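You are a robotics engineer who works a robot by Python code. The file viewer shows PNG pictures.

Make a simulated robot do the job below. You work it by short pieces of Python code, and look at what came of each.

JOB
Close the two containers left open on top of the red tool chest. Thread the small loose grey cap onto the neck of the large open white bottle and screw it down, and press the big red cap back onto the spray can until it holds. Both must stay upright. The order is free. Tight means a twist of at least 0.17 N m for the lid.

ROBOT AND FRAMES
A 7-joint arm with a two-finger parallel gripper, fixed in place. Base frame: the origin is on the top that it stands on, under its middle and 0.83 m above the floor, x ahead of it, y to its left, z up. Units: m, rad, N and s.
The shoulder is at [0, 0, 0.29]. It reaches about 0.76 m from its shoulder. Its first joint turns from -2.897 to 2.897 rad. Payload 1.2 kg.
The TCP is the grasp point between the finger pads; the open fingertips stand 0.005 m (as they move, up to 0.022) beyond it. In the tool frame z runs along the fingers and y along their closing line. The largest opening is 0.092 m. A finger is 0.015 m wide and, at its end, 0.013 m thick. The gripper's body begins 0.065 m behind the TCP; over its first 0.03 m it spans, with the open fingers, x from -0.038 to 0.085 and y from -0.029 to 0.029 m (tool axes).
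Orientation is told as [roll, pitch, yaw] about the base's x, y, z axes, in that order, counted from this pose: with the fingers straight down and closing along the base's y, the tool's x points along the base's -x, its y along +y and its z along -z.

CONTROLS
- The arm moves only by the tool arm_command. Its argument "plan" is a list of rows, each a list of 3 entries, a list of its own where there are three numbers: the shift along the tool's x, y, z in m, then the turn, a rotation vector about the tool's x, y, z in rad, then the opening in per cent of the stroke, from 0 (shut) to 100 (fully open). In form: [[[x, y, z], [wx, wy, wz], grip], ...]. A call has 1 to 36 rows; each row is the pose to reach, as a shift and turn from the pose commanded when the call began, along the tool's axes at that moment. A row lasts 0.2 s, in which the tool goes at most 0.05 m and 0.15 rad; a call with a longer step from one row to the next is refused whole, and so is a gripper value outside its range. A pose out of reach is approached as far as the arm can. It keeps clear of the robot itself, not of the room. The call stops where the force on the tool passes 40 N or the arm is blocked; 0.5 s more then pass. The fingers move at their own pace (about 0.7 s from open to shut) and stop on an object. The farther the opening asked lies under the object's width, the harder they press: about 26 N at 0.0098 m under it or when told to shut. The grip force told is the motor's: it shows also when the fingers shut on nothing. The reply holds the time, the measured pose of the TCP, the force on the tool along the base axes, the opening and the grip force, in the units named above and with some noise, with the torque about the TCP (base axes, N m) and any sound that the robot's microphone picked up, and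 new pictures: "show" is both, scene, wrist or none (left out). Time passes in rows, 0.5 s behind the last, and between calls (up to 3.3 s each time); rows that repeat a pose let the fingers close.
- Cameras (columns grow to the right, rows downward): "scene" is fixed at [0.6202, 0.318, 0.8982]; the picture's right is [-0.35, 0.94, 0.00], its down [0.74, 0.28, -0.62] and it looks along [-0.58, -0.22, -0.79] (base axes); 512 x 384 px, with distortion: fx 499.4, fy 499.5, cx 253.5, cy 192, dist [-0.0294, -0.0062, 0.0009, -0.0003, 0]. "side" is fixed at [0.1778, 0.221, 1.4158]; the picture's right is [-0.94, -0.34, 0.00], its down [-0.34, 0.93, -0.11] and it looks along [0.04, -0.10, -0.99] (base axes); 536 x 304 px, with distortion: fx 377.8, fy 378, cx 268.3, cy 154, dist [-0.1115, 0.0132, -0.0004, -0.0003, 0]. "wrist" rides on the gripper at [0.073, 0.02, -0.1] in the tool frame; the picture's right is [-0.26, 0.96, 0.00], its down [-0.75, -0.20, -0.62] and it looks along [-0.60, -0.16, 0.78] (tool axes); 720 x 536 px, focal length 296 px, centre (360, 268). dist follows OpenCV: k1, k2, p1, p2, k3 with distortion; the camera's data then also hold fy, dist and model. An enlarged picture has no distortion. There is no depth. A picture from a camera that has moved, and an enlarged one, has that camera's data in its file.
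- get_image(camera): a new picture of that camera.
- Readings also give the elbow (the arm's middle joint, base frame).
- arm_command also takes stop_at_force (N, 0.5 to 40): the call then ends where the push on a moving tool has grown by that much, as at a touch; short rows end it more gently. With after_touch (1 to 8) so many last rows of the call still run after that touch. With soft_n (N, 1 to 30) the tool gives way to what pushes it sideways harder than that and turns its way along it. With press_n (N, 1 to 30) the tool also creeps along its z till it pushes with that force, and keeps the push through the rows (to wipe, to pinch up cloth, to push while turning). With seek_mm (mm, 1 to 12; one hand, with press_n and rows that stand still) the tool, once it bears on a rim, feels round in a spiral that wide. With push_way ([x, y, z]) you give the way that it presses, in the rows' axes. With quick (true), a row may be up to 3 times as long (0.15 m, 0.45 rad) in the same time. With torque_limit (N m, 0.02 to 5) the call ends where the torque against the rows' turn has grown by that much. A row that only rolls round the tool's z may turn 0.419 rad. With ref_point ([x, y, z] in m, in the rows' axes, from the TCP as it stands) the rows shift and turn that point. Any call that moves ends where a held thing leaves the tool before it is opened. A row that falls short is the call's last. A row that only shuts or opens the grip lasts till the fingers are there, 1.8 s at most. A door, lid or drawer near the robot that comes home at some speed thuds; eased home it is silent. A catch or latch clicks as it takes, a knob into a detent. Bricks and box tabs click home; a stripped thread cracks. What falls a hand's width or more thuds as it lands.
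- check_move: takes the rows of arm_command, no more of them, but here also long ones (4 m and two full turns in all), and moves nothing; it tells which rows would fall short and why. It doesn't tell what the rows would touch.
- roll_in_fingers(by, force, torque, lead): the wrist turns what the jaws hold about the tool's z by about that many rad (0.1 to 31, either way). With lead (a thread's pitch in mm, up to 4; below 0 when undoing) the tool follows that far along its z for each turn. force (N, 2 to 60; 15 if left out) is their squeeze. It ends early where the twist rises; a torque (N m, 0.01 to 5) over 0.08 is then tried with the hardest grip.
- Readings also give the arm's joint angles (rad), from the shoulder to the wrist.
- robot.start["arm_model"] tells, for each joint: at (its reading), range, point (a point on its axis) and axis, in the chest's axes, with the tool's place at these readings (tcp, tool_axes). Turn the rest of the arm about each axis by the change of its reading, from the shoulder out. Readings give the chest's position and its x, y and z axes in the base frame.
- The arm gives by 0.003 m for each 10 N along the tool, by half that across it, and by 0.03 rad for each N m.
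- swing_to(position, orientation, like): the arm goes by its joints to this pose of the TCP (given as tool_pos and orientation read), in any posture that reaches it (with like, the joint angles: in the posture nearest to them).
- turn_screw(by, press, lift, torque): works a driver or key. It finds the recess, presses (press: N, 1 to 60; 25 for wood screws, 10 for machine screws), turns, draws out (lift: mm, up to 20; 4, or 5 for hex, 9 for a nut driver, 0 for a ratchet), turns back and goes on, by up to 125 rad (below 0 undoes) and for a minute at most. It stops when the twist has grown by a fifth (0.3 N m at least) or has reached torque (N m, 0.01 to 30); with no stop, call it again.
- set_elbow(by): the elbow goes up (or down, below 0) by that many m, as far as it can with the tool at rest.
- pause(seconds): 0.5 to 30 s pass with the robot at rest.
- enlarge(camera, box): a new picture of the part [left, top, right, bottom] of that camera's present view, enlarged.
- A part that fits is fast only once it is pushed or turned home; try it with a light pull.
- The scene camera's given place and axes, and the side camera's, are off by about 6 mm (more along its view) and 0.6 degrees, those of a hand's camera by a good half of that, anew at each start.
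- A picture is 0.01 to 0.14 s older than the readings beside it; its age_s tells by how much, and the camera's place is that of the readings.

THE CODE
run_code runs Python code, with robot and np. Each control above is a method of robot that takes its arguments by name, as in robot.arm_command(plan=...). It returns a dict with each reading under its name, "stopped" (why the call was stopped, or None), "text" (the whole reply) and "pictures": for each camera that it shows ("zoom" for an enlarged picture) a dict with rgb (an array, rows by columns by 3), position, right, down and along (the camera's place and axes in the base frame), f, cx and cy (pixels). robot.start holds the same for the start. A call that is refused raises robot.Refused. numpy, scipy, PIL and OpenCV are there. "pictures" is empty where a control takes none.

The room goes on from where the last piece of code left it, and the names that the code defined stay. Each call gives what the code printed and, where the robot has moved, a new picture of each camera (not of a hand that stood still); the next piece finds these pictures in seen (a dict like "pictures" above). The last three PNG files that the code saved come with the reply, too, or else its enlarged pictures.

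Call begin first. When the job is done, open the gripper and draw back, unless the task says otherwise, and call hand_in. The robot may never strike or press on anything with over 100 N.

Request:
begin()

```text
The code runs in /workdir/runs/start0.
clock: 0.0
tool_pos: [0.334, 0.2087, 0.3776]
orientation: [0.001, 0.0, 0.001]
ft_force: [0.6, -0.3, 0.1]
wrist_torque: [0.02, 0.01, -0.01]
opening: 0.0921
finger_force: 0.1
joint angles: [-0.555, 0.332, -0.007, 1.278, -0.063, 1.532, 0.611]
elbow: [0.1068, 0.0643, 0.5539]
chest position: [0.0, 0.0002, 0.2904]
chest axes: [[1.0, -0.0002, 0.0], [0.0002, 1.0, 0.0], [0.0, 0.0, 1.0]]
at 0 s; pictures: scene, wrist, side
```

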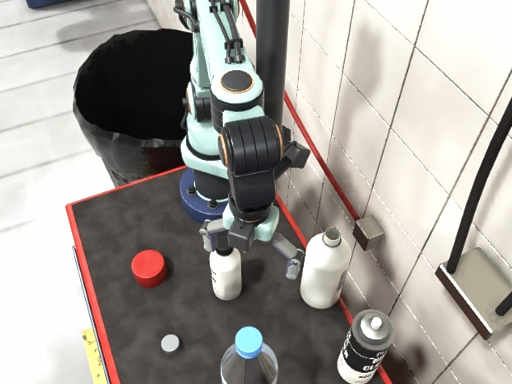

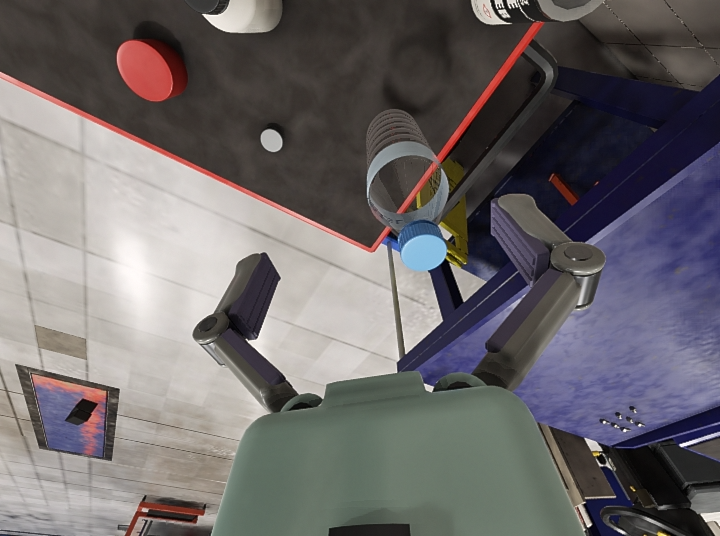

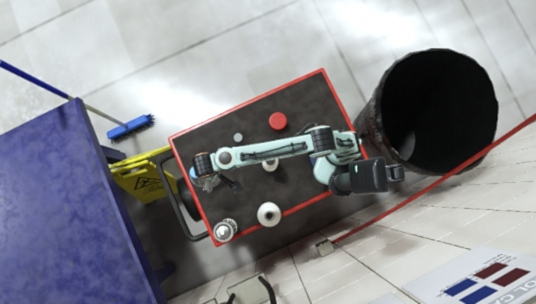

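```python
print({k:v for k,v in robot.start.items() if k not in('pictures','text')})
for c,p in robot.start['pictures'].items(): print(c,{k:v for k,v in p.items() if k!='rgb'})
from PIL import Image
r=robot.enlarge(camera='scene',box=[280,200,420,384]); Image.fromarray(r['pictures']['zoom']['rgb']).save('a.png'); Z1=r['pictures']['zoom']
print({k:v for k,v in Z1.items() if k!='rgb'}, Z1['rgb'].shape)
r=robot.enlarge(camera='scene',box=[100,220,300,384]); Image.fromarray(r['pictures']['zoom']['rgb']).save('b.png'); Z2=r['pictures']['zoom']
r=robot.enlarge(camera='side',box=[150,60,400,260]); Image.fromarray(r['pictures']['zoom']['rgb']).save('c.png'); Z3=r['pictures']['zoom']
```

```text
{'stopped': None, 'clock': 0.0, 'tool_pos': [0.334, 0.2087, 0.3776], 'orientation': [0.001, 0.0, 0.001], 'ft_force': [0.6, -0.3, 0.1], 'wrist_torque': [0.02, 0.01, -0.01], 'opening': 0.0921, 'finger_force': 0.1, 'joint angles': [-0.555, 0.332, -0.007, 1.278, -0.063, 1.532, 0.611], 'elbow': [0.1068, 0.0643, 0.5539], 'chest position': [0.0, 0.0002, 0.2904], 'chest axes': [[1.0, -0.0002, 0.0], [0.0002, 1.0, 0.0], [0.0, 0.0, 1.0]], 'arm_model': {'at': [-0.55484, 0.33126, -0.00733, 1.2781, -0.06196, 1.53222, 0.60999], 'range': [[-2.86234, 2.86234], [-1.46608, 2.05949], [-2.56563, 2.56563], [0.03491, 2.56563], [-1.46608, 1.46608], [-2.00713, 2.00713], [-3.00197, 3.00197]], 'point': [[0.0, 0.0, -0.1], [0.0, 0.0, 0.0], [0.0241, 0.0149, 0.0823], [0.1044, 0.0645, 0.2645], [0.2896, 0.1775, 0.2861], [0.3339, 0.2084, 0.2841], [0.3339, 0.2084, 0.2141]], 'axis': [[0.0, 0.0, -1.0], [-0.5268, 0.85, 0.0], [0.2765, 0.1714, 0.9456], [-0.5209, 0.8536, -0.0024], [-0.0317, -0.0221, -0.9993], [-0.5727, 0.8197, 0.0], [0.0, 0.0, -1.0]], 'slides': [False, False, False, False, False, False, False], 'tcp': [0.3339,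 0.2084, 0.0881], 'tool_axes': [[-1.0, 0.0002, 0.0], [0.0002, 1.0, 0.0], [0.0, 0.0, -1.0]]}}
scene {'position': array([0.6202, 0.318 , 0.8982]), 'right': array([-0.3547,  0.935 ,  0.    ]), 'down': array([ 0.7367,  0.2795, -0.6158]), 'along': array([-0.5758, -0.2185, -0.7879]), 'f': 499.4, 'cx': 253.5, 'cy': 192.0, 'fy': 499.5, 'dist': array([-0.0294, -0.0062,  0.0009, -0.0003,  0.    ]), 'model': 'radial', 'age_s': 0.054}
wrist {'position': array([0.2608, 0.229 , 0.4775]), 'right': array([0.2637, 0.9646, 0.0015]), 'down': array([ 0.7523, -0.2067,  0.6255]), 'along': array([ 0.6037, -0.1638, -0.7802]), 'f': 296.4, 'cx': 360.0, 'cy': 268.0, 'age_s': 0.037}
side {'position': array([0.1778, 0.221 , 1.4158]), 'right': array([-0.94  , -0.3411,  0.    ]), 'down': array([-0.3391,  0.9346, -0.1074]), 'along': array([ 0.0366, -0.1009, -0.9942]), 'f': 377.8, 'cx': 268.3, 'cy': 154.0, 'fy': 378.0, 'dist': array([-0.1115,  0.0132, -0.0004, -0.0003,  0.    ]), 'model': 'radial', 'age_s': 0.058}
{'position': array([0.6202, 0.318 , 0.8982]), 'right': array([-0.3547,  0.935 ,  0.    ]), 'down': array([ 0.7367,  0.2795, -0.6158]), 'along': array([-0.5758, -0.2185, -0.7879]), 'f': 1034.7, 'cx': 54.5, 'cy': -16.7, 'age_s': 0.054} (384, 512, 3)
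at 0 s; pictures: a.png, b.png, c.png
```

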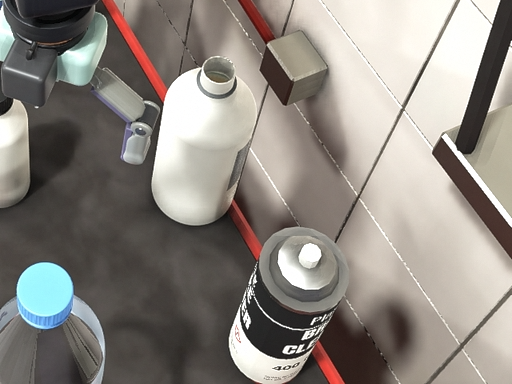

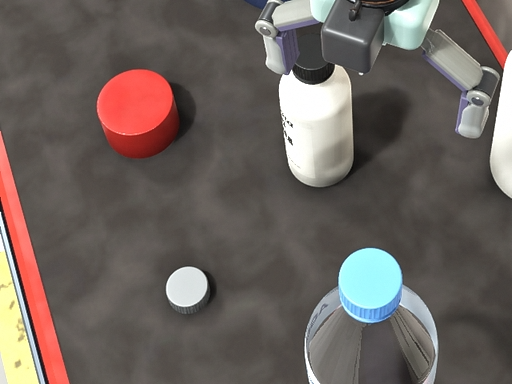

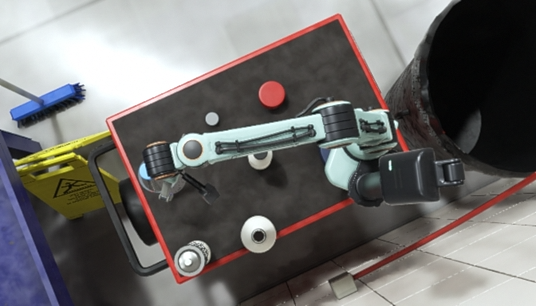

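```python
import cv2
from scipy.spatial.transform import Rotation as Rot
def ray(cam,u,v):
    f=cam['f']; fy=cam.get('fy',f)
    if 'dist' in cam and cam.get('dist') is not None:
        K=np.array([[f,0,cam['cx']],[0,fy,cam['cy']],[0,0,1]])
        x,y=cv2.undistortPoints(np.array([[[u,v]]],float),K,np.array(cam['dist'],float))[0,0]
    else: x,y=(u-cam['cx'])/f,(v-cam['cy'])/fy
    d=x*np.array(cam['right'])+y*np.array(cam['down'])+np.array(cam['along'])
    return np.array(cam['position'],float),d/np.linalg.norm(d)
def onz(cam,u,v,z):
    o,d=ray(cam,u,v); return o+d*(z-o[2])/d[2]
def tri(*obs):
    A=np.zeros((3,3));b=np.zeros(3);rs=[ray(*o) for o in obs]
    for o,d in rs:
        M=np.eye(3)-np.outer(d,d);A+=M;b+=M@o
    p=np.linalg.solve(A,b)
    return p,[round(float(np.linalg.norm(np.cross(p-o,d))),4) for o,d in rs]
def proj(cam,P):
    P=np.atleast_2d(P)-np.array(cam['position'])
    x=P@cam['right'];y=P@cam['down'];z=P@cam['along'];x=x/z;y=y/z
    if 'dist' in cam:
        k1,k2,p1,p2,k3=cam['dist'];r2=x*x+y*y;s=1+k1*r2+k2*r2**2+k3*r2**3
        x,y=x*s+2*p1*x*y+p2*(r2+2*x*x),y*s+p1*(r2+2*y*y)+2*p2*x*y
    return np.stack([cam['cx']+cam['f']*x,cam['cy']+cam.get('fy',cam['f'])*y],1)
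np.set_printoptions(precision=4,suppress=True)
S=robot.start['pictures']
print('white neck',tri((Z1,218,69),(Z3,259,236)))
print('nozzle',tri((Z1,310,252),(Z3,188,261)))
print('red',tri((Z2,135,102),(Z3,271,94),(S['wrist'],145,70)))
print('grey',tri((Z2,187,286),(Z3,212,119),(S['wrist'],271,140)))
print('blue',tri((Z2,370,278),(S['wrist'],423,252)))
print('small bottle',onz(Z2,321,165,0))
for uv in [(67,206),(183,167)]: print(onz(S['scene'],*uv,0))
for uv in [(108,121),(339,14),(180,282)]: print(onz(Z3,*uv,0))
print(tri((S['scene'],67,206),(Z3,339,14)))
print(tri((S['wrist'],372,250),(Z3,108,121)))
```

```text
white neck (array([0.1523, 0.2802, 0.2109]), [0.0012, 0.0012])
nozzle (array([0.2748, 0.3808, 0.2048]), [0.0007, 0.0007])
red (array([ 0.2327, -0.047 ,  0.0333]), [0.006, 0.0062, 0.0083])
grey (array([0.3536, 0.059 , 0.0075]), [0.0063, 0.0043, 0.0074])
blue (array([0.3995, 0.2345, 0.2973]), [0.0063, 0.0063])
small bottle [0.2141 0.1092 0.    ]
[ 0.1492 -0.3081  0.    ]
[-0.0473 -0.1146  0.    ]
[0.6041 0.152  0.    ]
[ 0.1465 -0.3107  0.    ]
[0.2917 0.4627 0.    ]
(array([ 0.1462, -0.3127, -0.0061]), [0.0004, 0.0004])
(array([ 0.6154,  0.1546, -0.0341]), [0.0044, 0.0044])
at 0 s; pictures: none, as the robot has not moved
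```

```python
r=robot.enlarge(camera='side',box=[200,190,400,304]); Image.fromarray(r['pictures']['zoom']['rgb']).resize((1072,608),Image.LANCZOS).save('a.png'); Z4=r['pictures']['zoom']
r=robot.enlarge(camera='scene',box=[300,150,512,384]); Image.fromarray(r['pictures']['zoom']['rgb']).resize((1024,768),Image.LANCZOS).save('b.png'); Z5=r['pictures']['zoom']
Image.fromarray(S['scene']['rgb']).resize((1024,768),Image.LANCZOS).save('c.png')
```

```text
at 0 s; pictures: a.png, b.png, c.png
```

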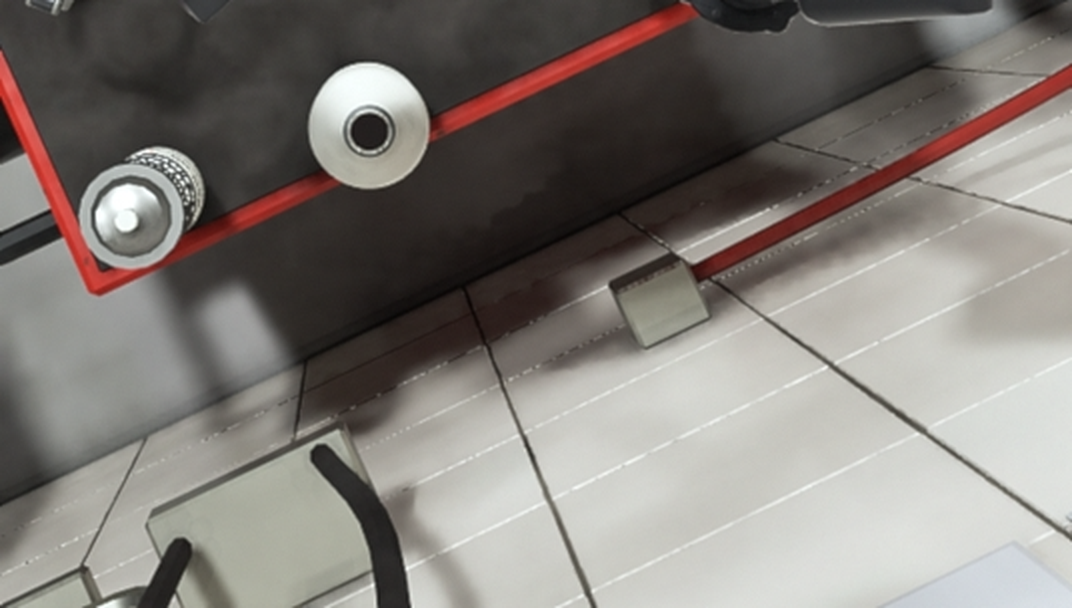

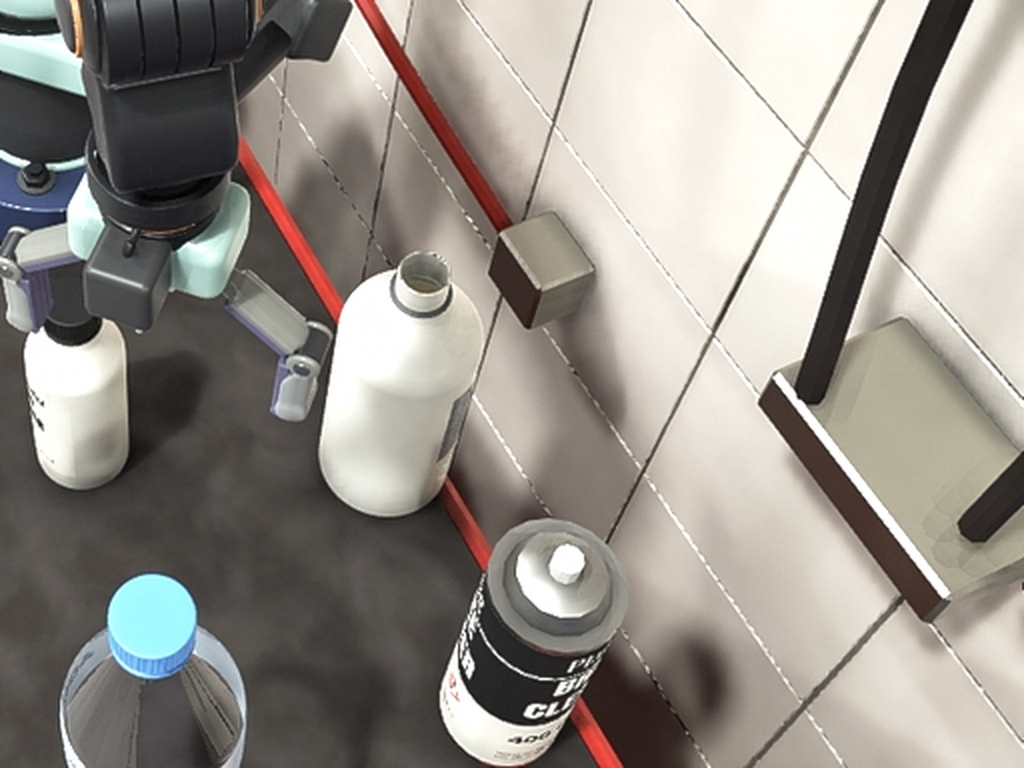

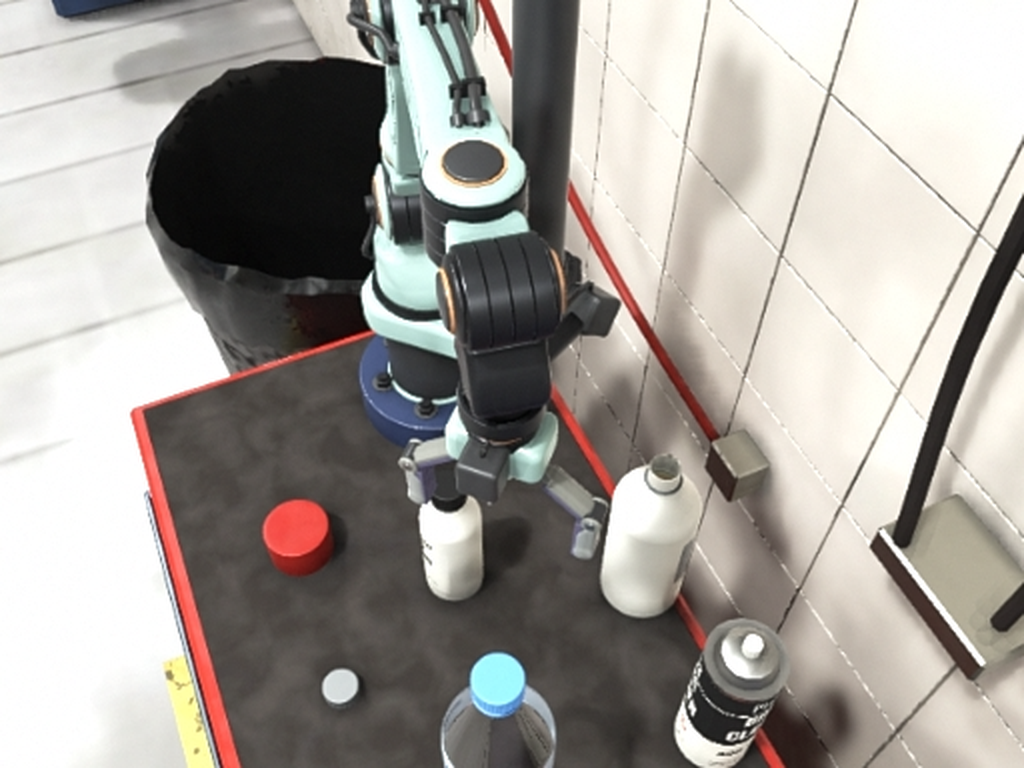

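```python
print(proj(S['scene'],[[0.334,0.2087,0.3776],[0.2608,0.229,0.4775],[0,0,0],[0,0,0.29]])*2)
print(proj(S['side'],[[0.334,0.2087,0.3776],[0.2608,0.229,0.4775],[0,0,0],[0,0,0.29]]))
n=np.array([-1,1,0])/2**.5
for a,b in [((681,255),(499,236)),((611,285),(542,289)),((646,347),(594,268)),((710,315),(552,212)),((343,423),(775,372)),((148,520),(947,600)),((318,453),(810,392))]:
    p,e=tri((Z4,a[0]/2,a[1]/2),(Z5,b[0]/2,b[1]/2)); print(p,e,p@n)
for a in [(465,286),(620,213),(305,358)]:
    p=onz(Z4,a[0]/2,a[1]/2,-0.83);print(p,p@n)
for a in [(100,293),(690,15)]:
    p=onz(Z4,a[0]/2,a[1]/2,0);print(p,p@n)
print(tri((Z4,369/2,131/2),(Z5,425/2,272/2)),tri((Z4,124/2,222/2),(Z5,568/2,557/2)))
```

```text
[[505.8603 516.0865]
 [586.2153 329.2723]
 [438.8979 390.4587]
 [421.834  195.46  ]]
[[216.5587 171.0692]
 [235.728  186.3255]
 [332.4516 155.5314]
 [348.5928 145.5971]]
[-0.1094  0.3047 -0.0993] [0.0012, 0.0012] 0.2928240875363537
[-0.0641  0.3438 -0.0843] [0.0021, 0.0021] 0.28848304905301353
[-0.1066  0.3778 -0.0995] [0.0002, 0.0002] 0.3425105410034317
[-0.1443  0.3382 -0.0979] [0.0001, 0.0001] 0.3411556332574452
[0.105  0.4639 0.1479] [0.0019, 0.0019] 0.25378404902958723
[0.2004 0.5614 0.1438] [0.0004, 0.0004] 0.25528391667504574
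[0.1138 0.4837 0.1529] [0.0001, 0.0001] 0.2614929282494308
[-0.0292  0.4592 -0.83  ] 0.34533008769424894
[-0.1674  0.3226 -0.83  ] 0.3464570197588285
[ 0.1135  0.5956 -0.83  ] 0.3408285987255867
[0.2902 0.4645 0.    ] 0.12323801526352515
[-0.0412  0.1346  0.    ] 0.12427510544988178
(array([0.1533, 0.2806, 0.2127]), [0.0006, 0.0006]) (array([0.2752, 0.3821, 0.2075]), [0.002, 0.002])
at 0 s; pictures: none, as the robot has not moved
```

```python
R0=np.diag([-1.,1,-1])
def Rm(o): return Rot.from_euler('xyz',o).as_matrix()@R0
last=dict(robot.start); GR=[100.0]; LOG=[]
def upd(r):
    global last
    last=r; return r
def st(r=None):
    r=r or last
    print('t',r['clock'],'p',r['tool_pos'],'o',r['orientation'],'F',r['ft_force'],'T',r['wrist_torque'],'op',r['opening'],'ff',r['finger_force'],'q',r['joint angles'],'stop',r['stopped'])
def cur(): return np.array(last['tool_pos'],float),Rm(last['orientation'])
def rows_to(p,o,step=0.03,rstep=0.13,grip=None,hold=1):
    p0,Rc=cur(); g=GR[0] if grip is None else grip
    d=Rc.T@(np.array(p,float)-p0); w=Rot.from_matrix(Rc.T@Rm(o)).as_rotvec()
    n=max(1,int(np.ceil(max(np.linalg.norm(d)/step,np.linalg.norm(w)/rstep))))
    rows=[[(d*k/n).tolist(),(w*k/n).tolist(),g] for k in range(1,n+1)]
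    return rows+[rows[-1]]*hold
def goto(p,yaw=None,o=None,step=0.03,rstep=0.13,grip=None,hold=1,**kw):
    if o is None: o=[0,0,last['orientation'][2] if yaw is None else yaw]
    rows=rows_to(p,o,step,rstep,grip,hold)
    assert len(rows)<=36,len(rows)
    if grip is not None: GR[0]=grip
    r=upd(robot.arm_command(plan=rows,**kw))
    if r['stopped']: print('STOPPED',r['stopped'])
    return r
def snap(cam='wrist',tag=None):
    r=robot.get_image(camera=cam); c=r['pictures'][cam]
    c['tool_pos']=r.get('tool_pos'); c['orientation']=r.get('orientation'); c['tag']=tag
    return c
def zoom(cam,box,name=None,scale=1):
    r=robot.enlarge(camera=cam,box=[int(b) for b in box]); c=r['pictures']['zoom']
    c['tool_pos']=r.get('tool_pos'); c['orientation']=r.get('orientation')
    if name: save(c['rgb'],name,scale)
    return c
def save(a,name,scale=1):
    im=Image.fromarray(a)
    if scale!=1: im=im.resize((int(im.width*scale),int(im.height*scale)),Image.LANCZOS)
    im.save(name)
rows=rows_to([0.153,0.28,0.378],[0,0,0]); print(robot.check_move(plan=rows)['text'])
goto([0.153,0.28,0.378],0); st()
goto([0.153,0.28,0.28],0,step=0.02); st()
print(last['text'])
r=robot.get_image(camera='wrist'); print(r.keys()); print(r['text'])
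```

```text
every row is in reach
t 2.1 p [0.151, 0.282, 0.379] o [0.001, 0.0, 0.001] F [-0.2, -0.7, 0.5] T [-0.01, 0.02, 0.01] op 0.0921 ff 0.1 q [-0.874, 0.063, 0.237, 1.632, 0.126, 1.447, 0.988] stop None
t 3.6 p [0.1543, 0.2784, 0.2763] o [0.001, 0.0, 0.001] F [-0.3, 1.1, 0.2] T [-0.01, 0.0, -0.01] op 0.0921 ff 0.1 q [-0.836, 0.129, 0.264, 1.937, 0.072, 1.079, 1.035] stop None
clock: 3.6
tool_pos: [0.1543, 0.2784, 0.2763]
orientation: [0.001, 0.0, 0.001]
ft_force: [-0.3, 1.1, 0.2]
wrist_torque: [-0.01, 0.0, -0.01]
opening: 0.0921
finger_force: 0.1
joint angles: [-0.836, 0.129, 0.264, 1.937, 0.072, 1.079, 1.035]
elbow: [0.0413, 0.0571, 0.5735]
joints allow a turn about the tool's z of: [1.92, -4.014]
chest position: [0.0, 0.0002, 0.2904]
chest axes: [[1.0, 0.0, 0.0], [0.0, 1.0, 0.0], [0.0, 0.0, 1.0]]
dict_keys(['stopped', 'text', 'taken', 'pictures'])
taken
at 4 s; pictures: scene, wrist, side
```

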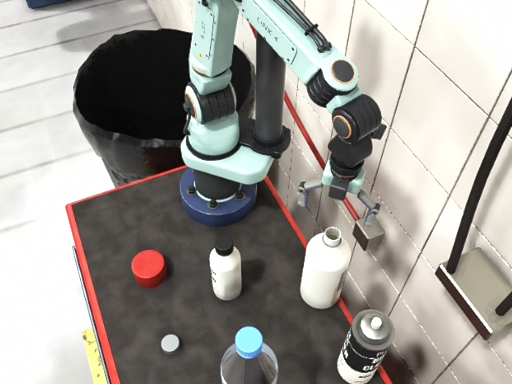

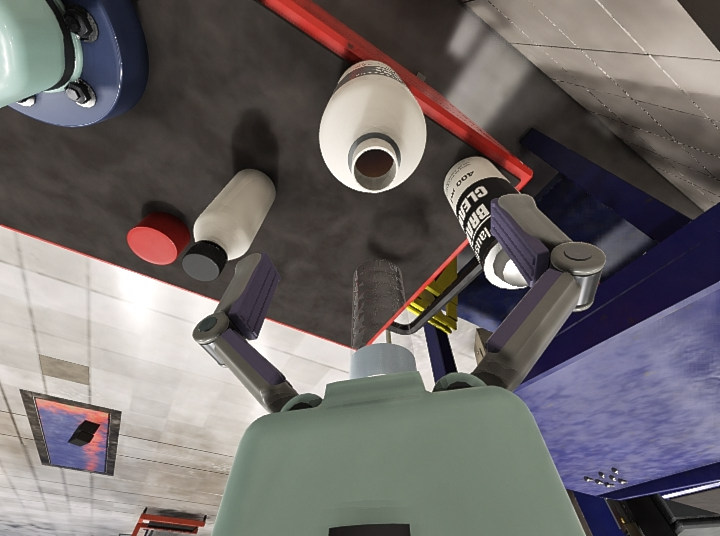

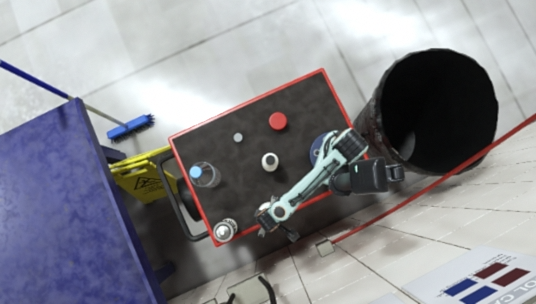

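```python
for i in range(3):
    upd(robot.pause(seconds=0.5)); st()
c=snap(); print({k:v for k,v in c.items() if k!='rgb'})
z=zoom('wrist',[300,110,450,222],'a.png'); print({k:v for k,v in z.items() if k!='rgb'})
z2=zoom('scene',[300,200,380,260],'b.png',2)
```

```text
t 4.1 p [0.1545, 0.2783, 0.2762] o [0.001, 0.0, 0.001] F [0.4, -0.3, 0.2] T [-0.01, 0.03, 0.0] op 0.0921 ff 0.2 q [-0.834, 0.129, 0.264, 1.937, 0.072, 1.079, 1.033] stop None
t 4.6 p [0.1546, 0.2783, 0.2763] o [0.001, 0.0, 0.001] F [0.3, 0.1, 0.9] T [0.02, -0.01, 0.03] op 0.0921 ff 0.0 q [-0.834, 0.129, 0.264, 1.937, 0.072, 1.079, 1.033] stop None
t 5.1 p [0.1546, 0.2783, 0.2763] o [0.001, 0.0, 0.001] F [-0.2, -0.6, -0.6] T [0.01, -0.01, -0.01] op 0.0921 ff 0.0 q [-0.834, 0.129, 0.264, 1.937, 0.072, 1.079, 1.033] stop None
{'position': array([0.0801, 0.2984, 0.3763]), 'right': array([0.263 , 0.9648, 0.0026]), 'down': array([ 0.7523, -0.2067,  0.6256]), 'along': array([ 0.6041, -0.1626, -0.7801]), 'f': 296.4, 'cx': 360.0, 'cy': 268.0, 'age_s': 0.032, 'tool_pos': None, 'orientation': None, 'tag': None}
{'position': array([0.0801, 0.2984, 0.3763]), 'right': array([0.263 , 0.9648, 0.0026]), 'down': array([ 0.7523, -0.2067,  0.6256]), 'along': array([ 0.6041, -0.1626, -0.7801]), 'f': 1418.3, 'cx': 288.2, 'cy': 756.1, 'age_s': 0.032, 'tool_pos': None, 'orientation': None}
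at 5 s; pictures: scene, wrist, side, a.png, b.png
```

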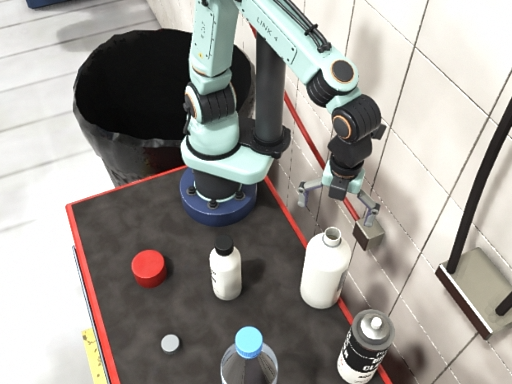

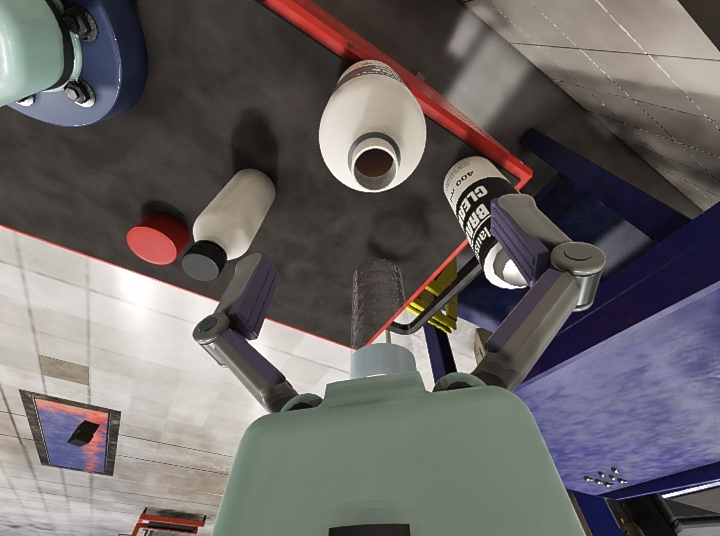

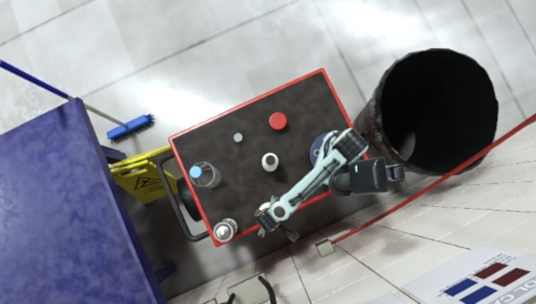

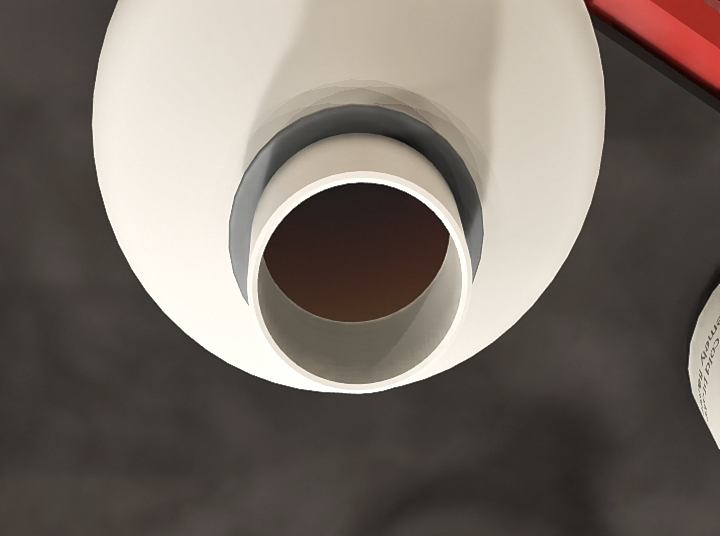

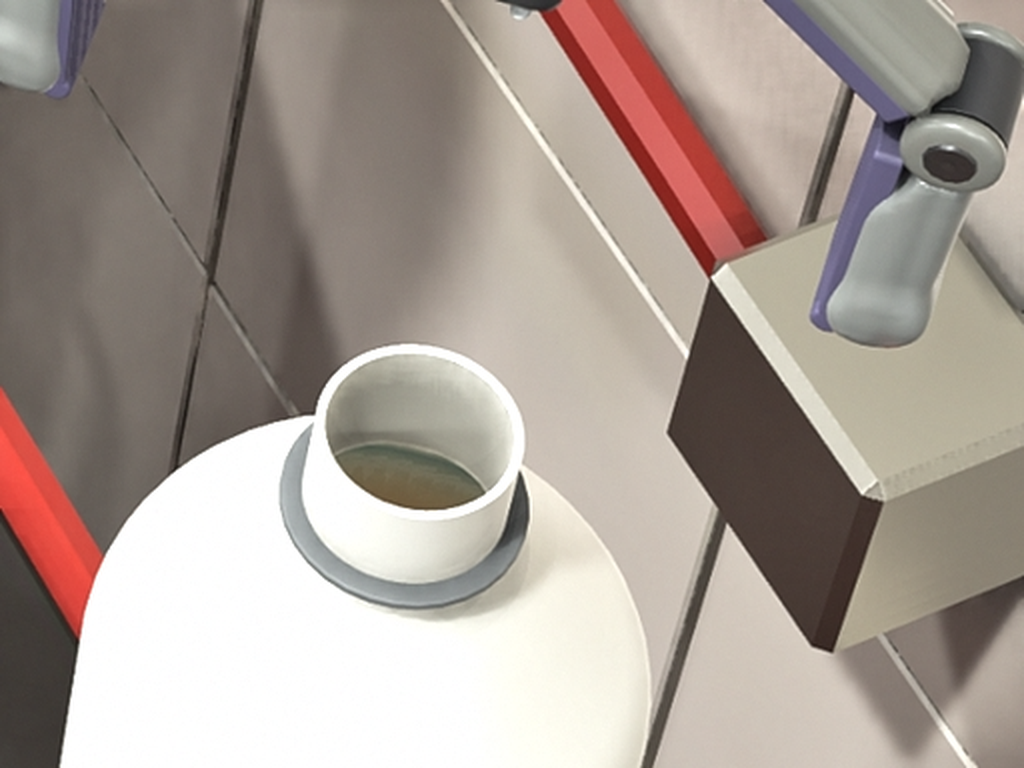

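```python
def settle(p,yaw=None,o=None,n=2,tol=0.0004,**kw):
    if o is None: o=[0,0,last['orientation'][2] if yaw is None else yaw]
    goto(p,o=o,hold=3,**kw)
    for i in range(n):
        e=np.array(p)-cur()[0]; w=Rot.from_matrix(cur()[1].T@Rm(o)).magnitude()
        if np.linalg.norm(e)<tol and w<0.004: break
        goto(p,o=o,hold=2)
def zoom_at(P,halfw,name=None,cam='wrist'):
    c=snap(cam); u,v=proj(c,P)[0]; H,W=c['rgb'].shape[:2]; hw=halfw; hh=halfw*H/W
    u=np.clip(u,hw,W-hw); v=np.clip(v,hh,H-hh)
    z=zoom(cam,[u-hw,v-hh,u+hw,v+hh],name); z['tool_pos']=last['tool_pos']; z['orientation']=last['orientation']; z['q']=last['joint angles']; z['full']=c
    return z
NECK=np.array([0.153,0.28,0.212])
VN=[zoom_at(NECK,65)]
for y in [-1.57,0.0,1.57,3.1]:
    goto([0.153,0.28,0.277],y,hold=3); st()
    settle([0.153,0.28,0.277],y); st()
    VN.append(zoom_at(NECK,65))
    p,R=cur(); print('  cam in tool',R.T@(VN[-1]['position']-p),R.T@VN[-1]['along'],R.T@VN[-1]['right'])
save(np.vstack([np.hstack([VN[1]['rgb'],VN[2]['rgb']]),np.hstack([VN[3]['rgb'],VN[4]['rgb']])]),'a.png')
```

```text
t 8.4 p [0.1526, 0.2786, 0.2791] o [0.0, -0.001, -1.573] F [0.7, -0.4, -0.4] T [0.0, 0.05, 0.02] op 0.0921 ff 0.0 q [-0.723, 0.133, 0.398, 1.929, 0.11, 1.089, 2.594] stop None
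t 10.7 p [0.1527, 0.2817, 0.2782] o [0.0, 0.002, -1.564] F [0.4, -0.1, -0.5] T [0.07, 0.02, 0.0] op 0.0921 ff 0.1 q [-0.728, 0.141, 0.4, 1.929, 0.115, 1.082, 2.587] stop None
  cam in tool [ 0.0741  0.0208 -0.0983] [-0.6055 -0.1648  0.7787] [-0.2623  0.9649  0.0003]
t 14.0 p [0.1531, 0.2795, 0.2765] o [-0.006, -0.004, -0.005] F [0.7, -0.5, 0.4] T [0.0, 0.01, -0.01] op 0.0921 ff 0.0 q [-0.813, 0.138, 0.302, 1.927, 0.101, 1.086, 1.026] stop None
t 16.3 p [0.1544, 0.2806, 0.2776] o [0.0, -0.001, 0.001] F [0.5, -0.3, -0.6] T [0.02, -0.01, 0.01] op 0.0921 ff 0.1 q [-0.808, 0.136, 0.302, 1.93, 0.086, 1.079, 1.028] stop None
  cam in tool [ 0.0745  0.021  -0.0999] [-0.603  -0.1613  0.7814] [-0.2599  0.9656 -0.0011]
t 19.6 p [0.1516, 0.2791, 0.2753] o [0.002, -0.001, 1.575] F [-0.8, 0.0, -0.3] T [0.03, -0.01, -0.01] op 0.0921 ff 0.1 q [-0.883, 0.131, 0.215, 1.936, 0.051, 1.079, -0.524] stop None
t 22.2 p [0.1516, 0.2785, 0.277] o [-0.005, 0.004, 1.569] F [-0.3, 0.5, -0.6] T [-0.01, -0.01, 0.0] op 0.0921 ff 0.1 q [-0.888, 0.126, 0.215, 1.939, 0.07, 1.079, -0.531] stop None
  cam in tool [ 0.0714  0.0198 -0.0998] [-0.6047 -0.1634  0.7795] [-0.2612  0.9653 -0.0004]
t 25.2 p [0.1535, 0.2807, 0.2766] o [-0.001, 0.002, 3.105] F [1.0, -0.2, 0.0] T [-0.04, -0.01, -0.01] op 0.0921 ff 0.2 q [-0.956, 0.131, 0.129, 1.932, 0.035, 1.077, -2.051] stop None
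t 27.5 p [0.1529, 0.2785, 0.2797] o [-0.001, 0.002, 3.093] F [-0.3, 0.3, -0.2] T [-0.01, 0.06, 0.02] op 0.0921 ff 0.0 q [-0.955, 0.12, 0.129, 1.939, 0.033, 1.08, -2.042] stop None
  cam in tool [ 0.072   0.0187 -0.0984] [-0.604  -0.1631  0.78  ] [-0.2593  0.9658  0.0012]
at 28 s; pictures: scene, wrist, side, a.png
```

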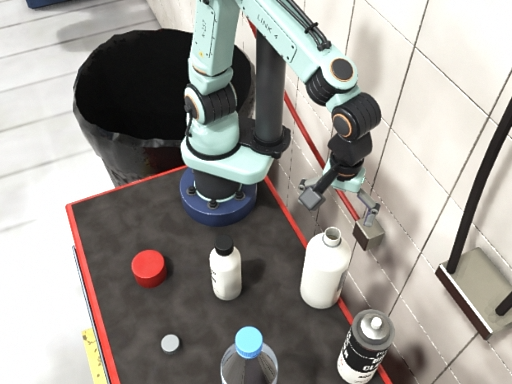

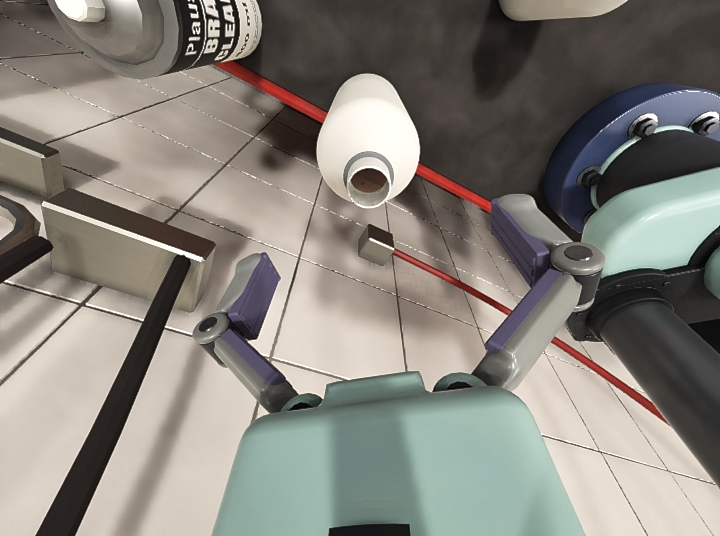

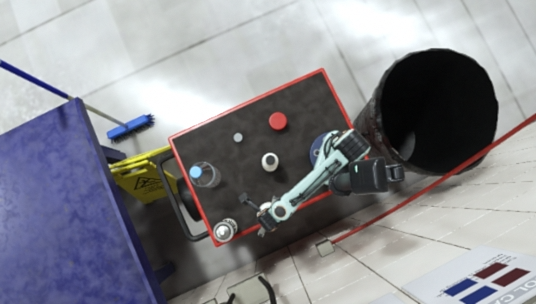

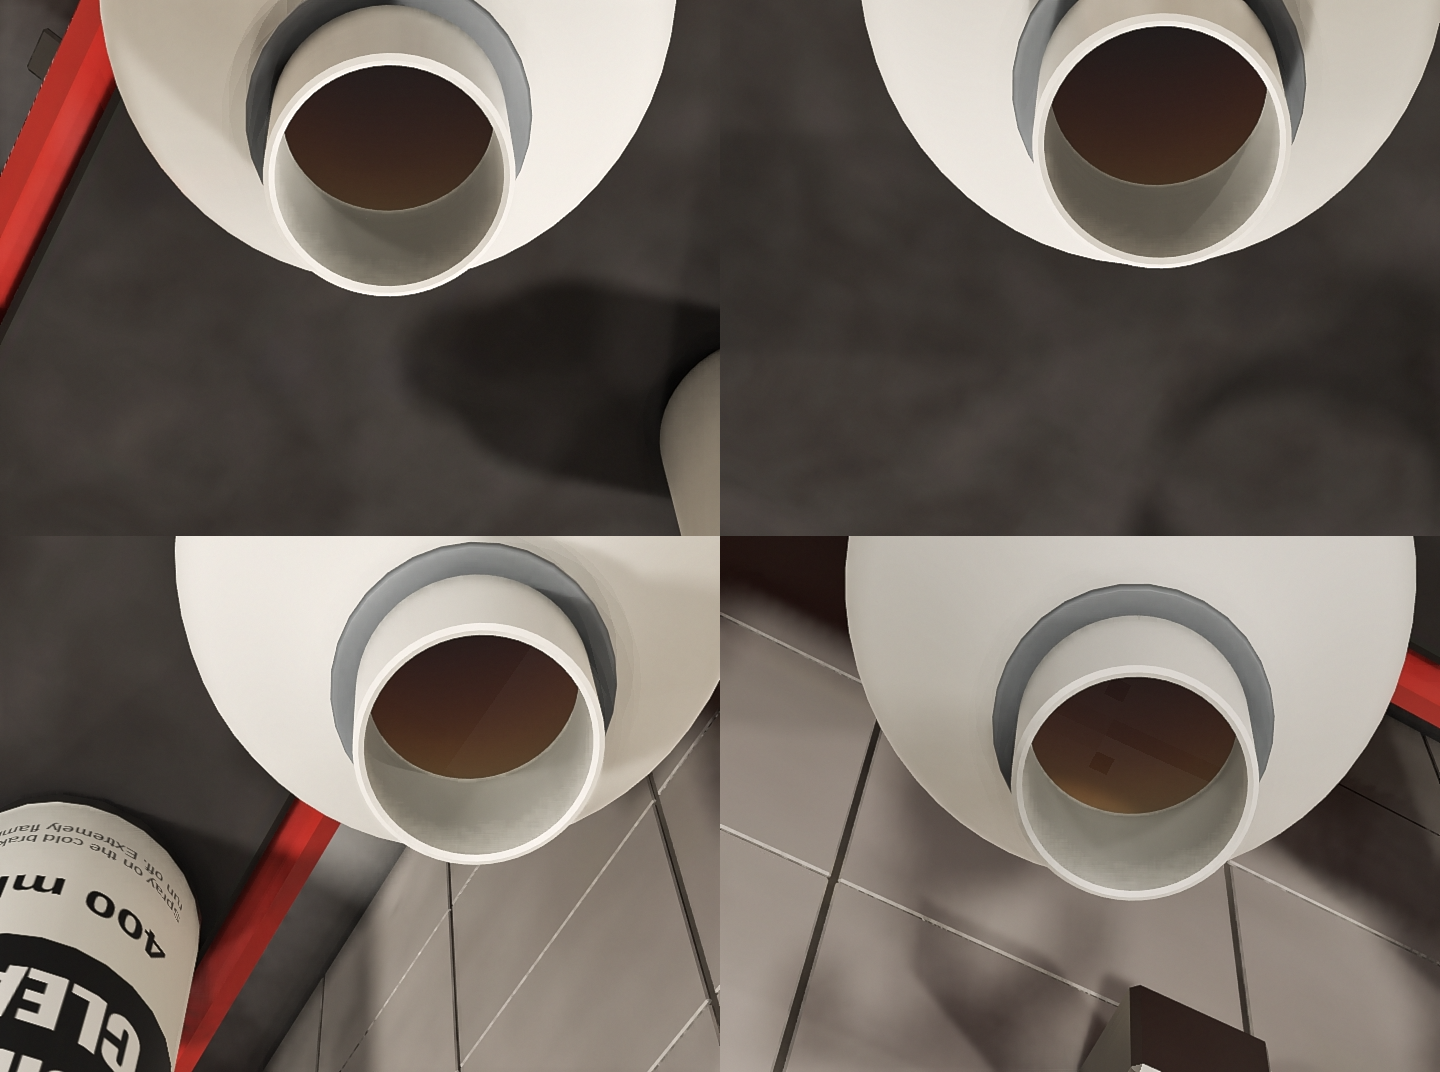

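```python
from scipy.ndimage import map_coordinates, gaussian_filter
from scipy.optimize import least_squares
def circ(C,r,th): return np.array(C)+r*np.stack([np.cos(th),np.sin(th),0*th],1)
def bp(cam,uv,z):
    uv=np.atleast_2d(uv); x=(uv[:,0]-cam['cx'])/cam['f'];y=(uv[:,1]-cam['cy'])/cam['f']
    d=x[:,None]*cam['right']+y[:,None]*cam['down']+cam['along']; o=np.array(cam['position'])
    return o+d*((z-o[2])/d[:,2])[:,None]
def fitc(P,c0=None,r0=None):
    c0=P[:,:2].mean(0) if c0 is None else c0[:2]
    r0=np.linalg.norm(P[:,:2]-c0,axis=1).mean() if r0 is None else r0
    s=least_squares(lambda x:np.linalg.norm(P[:,:2]-x[:2],axis=1)-x[2],[*c0,r0],loss='cauchy',f_scale=0.00015,x_scale=1e-3)
    return s.x,s.fun
def edges(cam,C,r,w,sign,ch=None,th=None,sig=1.0):
    g=cam['rgb'].astype(float); g=g.mean(2) if ch is None else g@np.array(ch,float)
    g=gaussian_filter(g,sig)
    th=np.linspace(0,2*np.pi,180,endpoint=False) if th is None else th
    rs=np.linspace(r-w,r+w,81); out=[]
    H,W=g.shape
    for t in th:
        P=np.array(C)+rs[:,None]*np.array([np.cos(t),np.sin(t),0]); uv=proj(cam,P)
        if uv[:,0].min()<0 or uv[:,1].min()<0 or uv[:,0].max()>W-1 or uv[:,1].max()>H-1: continue
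        v=map_coordinates(g,[uv[:,1]-0.5,uv[:,0]-0.5],order=1); d=np.gradient(v); d=np.abs(d) if sign==0 else d*sign
        k=np.argmax(d[1:-1])+1; out.append(uv[k])
    return np.array(out)
def fit_from_clicks(cam,clicks,z,w=0.0006,sign=1,ch=None,draw=None,th=None):
    x,_=fitc(bp(cam,np.array(clicks,float),z))
    for it in range(2):
        uv=edges(cam,[x[0],x[1],z],x[2],w,sign,ch,th); x,f=fitc(bp(cam,uv,z),x[:2],x[2])
    im=cam['rgb'].copy()
    for u,v in uv: cv2.circle(im,(int(u),int(v)),1,(0,255,0),-1)
    for u,v in proj(cam,circ([x[0],x[1],z],x[2],np.linspace(0,6.283,60))): cv2.circle(im,(int(u),int(v)),1,(255,0,255),-1)
    return x,np.median(np.abs(f)),uv[np.abs(f)<0.0002],im
cl=[[(360,182),(258,285),(360,384),(463,280)],[(390,65),(274,180),(390,286),(505,175)],[(445,26),(324,145),(440,258),(560,140)],[(482,99),(364,210),(475,318),(594,205)],[(417,141),(303,250),(413,354),(527,250)]]
ims=[];EN=[]
for c,k in zip(VN,cl):
    x,e,uv,im=fit_from_clicks(c,k,0.212); print(x,e,len(uv)); ims.append(im); EN.append(uv)
save(np.vstack([np.hstack(ims[1:3]),np.hstack(ims[3:5])]),'a.png')
```

```text
[0.1538 0.2794 0.0114] 0.00025911966865338563 72
[0.1584 0.289  0.012 ] 1.7314953921244124e-05 177
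[0.142  0.2914 0.0121] 1.99880269862434e-05 179
[0.1394 0.277  0.012 ] 1.80379075478904e-05 180
[0.1532 0.2738 0.012 ] 2.0144279345522126e-05 179
at 28 s; pictures: a.png
```

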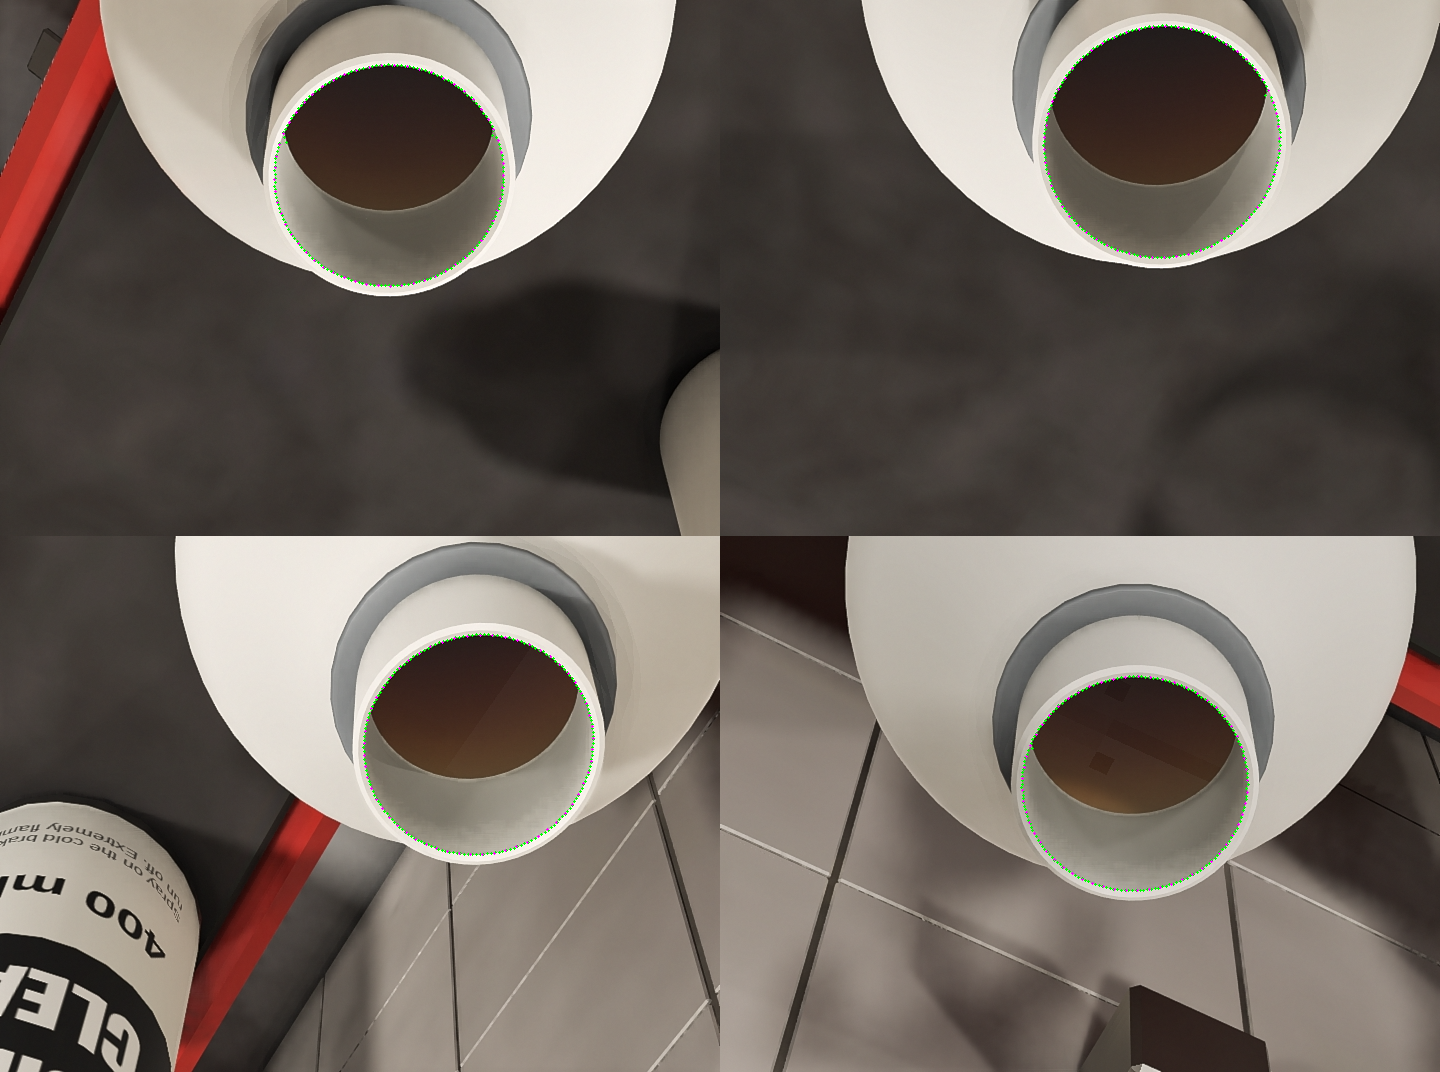

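```python
NECK=np.array([0.1483,0.2828,0.205])
poses=[([0.15,0.28,0.35],[0,0,3.1]),([0.15,0.28,0.25],[0,0,3.1]),([0.18,0.25,0.28],[0.3,0,2.4]),([0.15,0.28,0.27],[0,0.3,1.6]),([0.15,0.28,0.25],[0,0,1.6]),([0.15,0.28,0.35],[0,0,1.6]),
([0.19,0.24,0.29],[0,0,0.8]),([0.15,0.28,0.28],[-0.3,0,0.8]),([0.15,0.28,0.28],[0,-0.3,0.8]),([0.15,0.28,0.25],[0,0,0]),([0.15,0.28,0.35],[0,0,0]),([0.15,0.26,0.28],[0.3,0,0])]
for p,o in poses:
    t=robot.check_move(plan=rows_to(p,o))['text']
    if 'every row' not in t: print('skip',p,o,t); continue
    goto(p,o=o,hold=2,step=0.025); upd(robot.pause(seconds=0.5)); st()
    if last['stopped']: break
    VN.append(zoom_at(NECK,75))
save(np.vstack([np.hstack([v['rgb'][::2,::2] for v in VN[5+4*i:9+4*i]]) for i in range((len(VN)-5)//4)]),'a.png')
```

```text
t 29.1 p [0.1494, 0.2812, 0.3487] o [0.006, -0.001, 3.101] F [0.6, -0.3, 0.3] T [-0.03, -0.03, -0.01] op 0.0921 ff 0.1 q [-0.958, 0.07, 0.14, 1.733, 0.045, 1.346, -2.047] stop None
t 31.0 p [0.1513, 0.2798, 0.2519] o [-0.006, 0.002, 3.1] F [-0.1, -0.3, 0.0] T [-0.02, 0.0, -0.01] op 0.0921 ff 0.1 q [-1.063, 0.157, 0.014, 1.998, 0.003, 0.979, -2.028] stop None
t 33.2 p [0.1801, 0.2487, 0.2794] o [0.299, 0.0, 2.405] F [-0.3, -0.2, -0.3] T [0.0, 0.02, -0.01] op 0.0921 ff 0.0 q [-0.853, 0.286, 0.084, 1.751, -0.04, 1.403, -1.429] stop None
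t 35.6 p [0.1498, 0.2811, 0.2677] o [-0.001, 0.304, 1.596] F [-0.2, 0.1, -0.3] T [0.01, 0.01, -0.03] op 0.0921 ff 0.0 q [-1.18, 0.337, 0.068, 1.728, 0.546, 1.332, -0.864] stop None
t 37.3 p [0.1502, 0.2797, 0.2491] o [0.002, -0.004, 1.6] F [0.8, -0.5, 0.5] T [0.01, -0.01, -0.02] op 0.0921 ff 0.0 q [-0.843, 0.166, 0.269, 2.0, 0.073, 0.977, -0.553] stop None
t 39.3 p [0.1507, 0.2811, 0.3505] o [-0.001, 0.005, 1.6] F [-0.2, -0.2, 0.7] T [0.03, 0.01, 0.0] op 0.0921 ff 0.0 q [-0.841, 0.066, 0.274, 1.731, 0.096, 1.349, -0.581] stop None
t 41.6 p [0.1893, 0.241, 0.2907] o [0.0, 0.005, 0.802] F [-1.1, -0.1, 0.8] T [-0.02, 0.01, 0.02] op 0.0921 ff 0.0 q [-0.682, 0.077, 0.239, 1.944, 0.04, 1.129, 0.082] stop None
t 43.4 p [0.1522, 0.2802, 0.2824] o [-0.293, -0.005, 0.801] F [-0.3, -1.0, -0.3] T [-0.01, -0.02, 0.02] op 0.0921 ff 0.0 q [-1.086, 0.244, 0.319, 1.827, 0.81, 1.119, -0.129] stop None
t 45.3 p [0.1478, 0.2793, 0.2785] o [-0.004, -0.302, 0.802] F [-0.2, -0.4, -1.0] T [-0.02, 0.01, -0.01] op 0.0921 ff 0.0 q [-0.827, -0.054, 0.335, 2.175, 0.126, 0.733, 0.267] stop None
t 47.7 p [0.1493, 0.2805, 0.2498] o [-0.001, -0.001, 0.0] F [0.0, 0.3, -0.5] T [-0.03, -0.01, 0.03] op 0.0921 ff 0.0 q [-0.778, 0.173, 0.351, 1.998, 0.106, 0.976, 1.037] stop None
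t 49.7 p [0.1501, 0.28, 0.3498] o [0.001, -0.001, 0.0] F [-0.4, 0.5, 0.1] T [0.02, -0.01, -0.03] op 0.0921 ff 0.1 q [-0.761, 0.065, 0.354, 1.737, 0.101, 1.34, 1.014] stop None
t 51.3 p [0.1527, 0.2586, 0.2798] o [0.295, 0.003, 0.001] F [0.3, -0.8, 0.1] T [0.0, 0.0, 0.03] op 0.0921 ff 0.1 q [-0.581, -0.079, 0.264, 2.192, -0.307, 0.778, 1.087] stop None
at 51 s; pictures: scene, wrist, side, a.png
```

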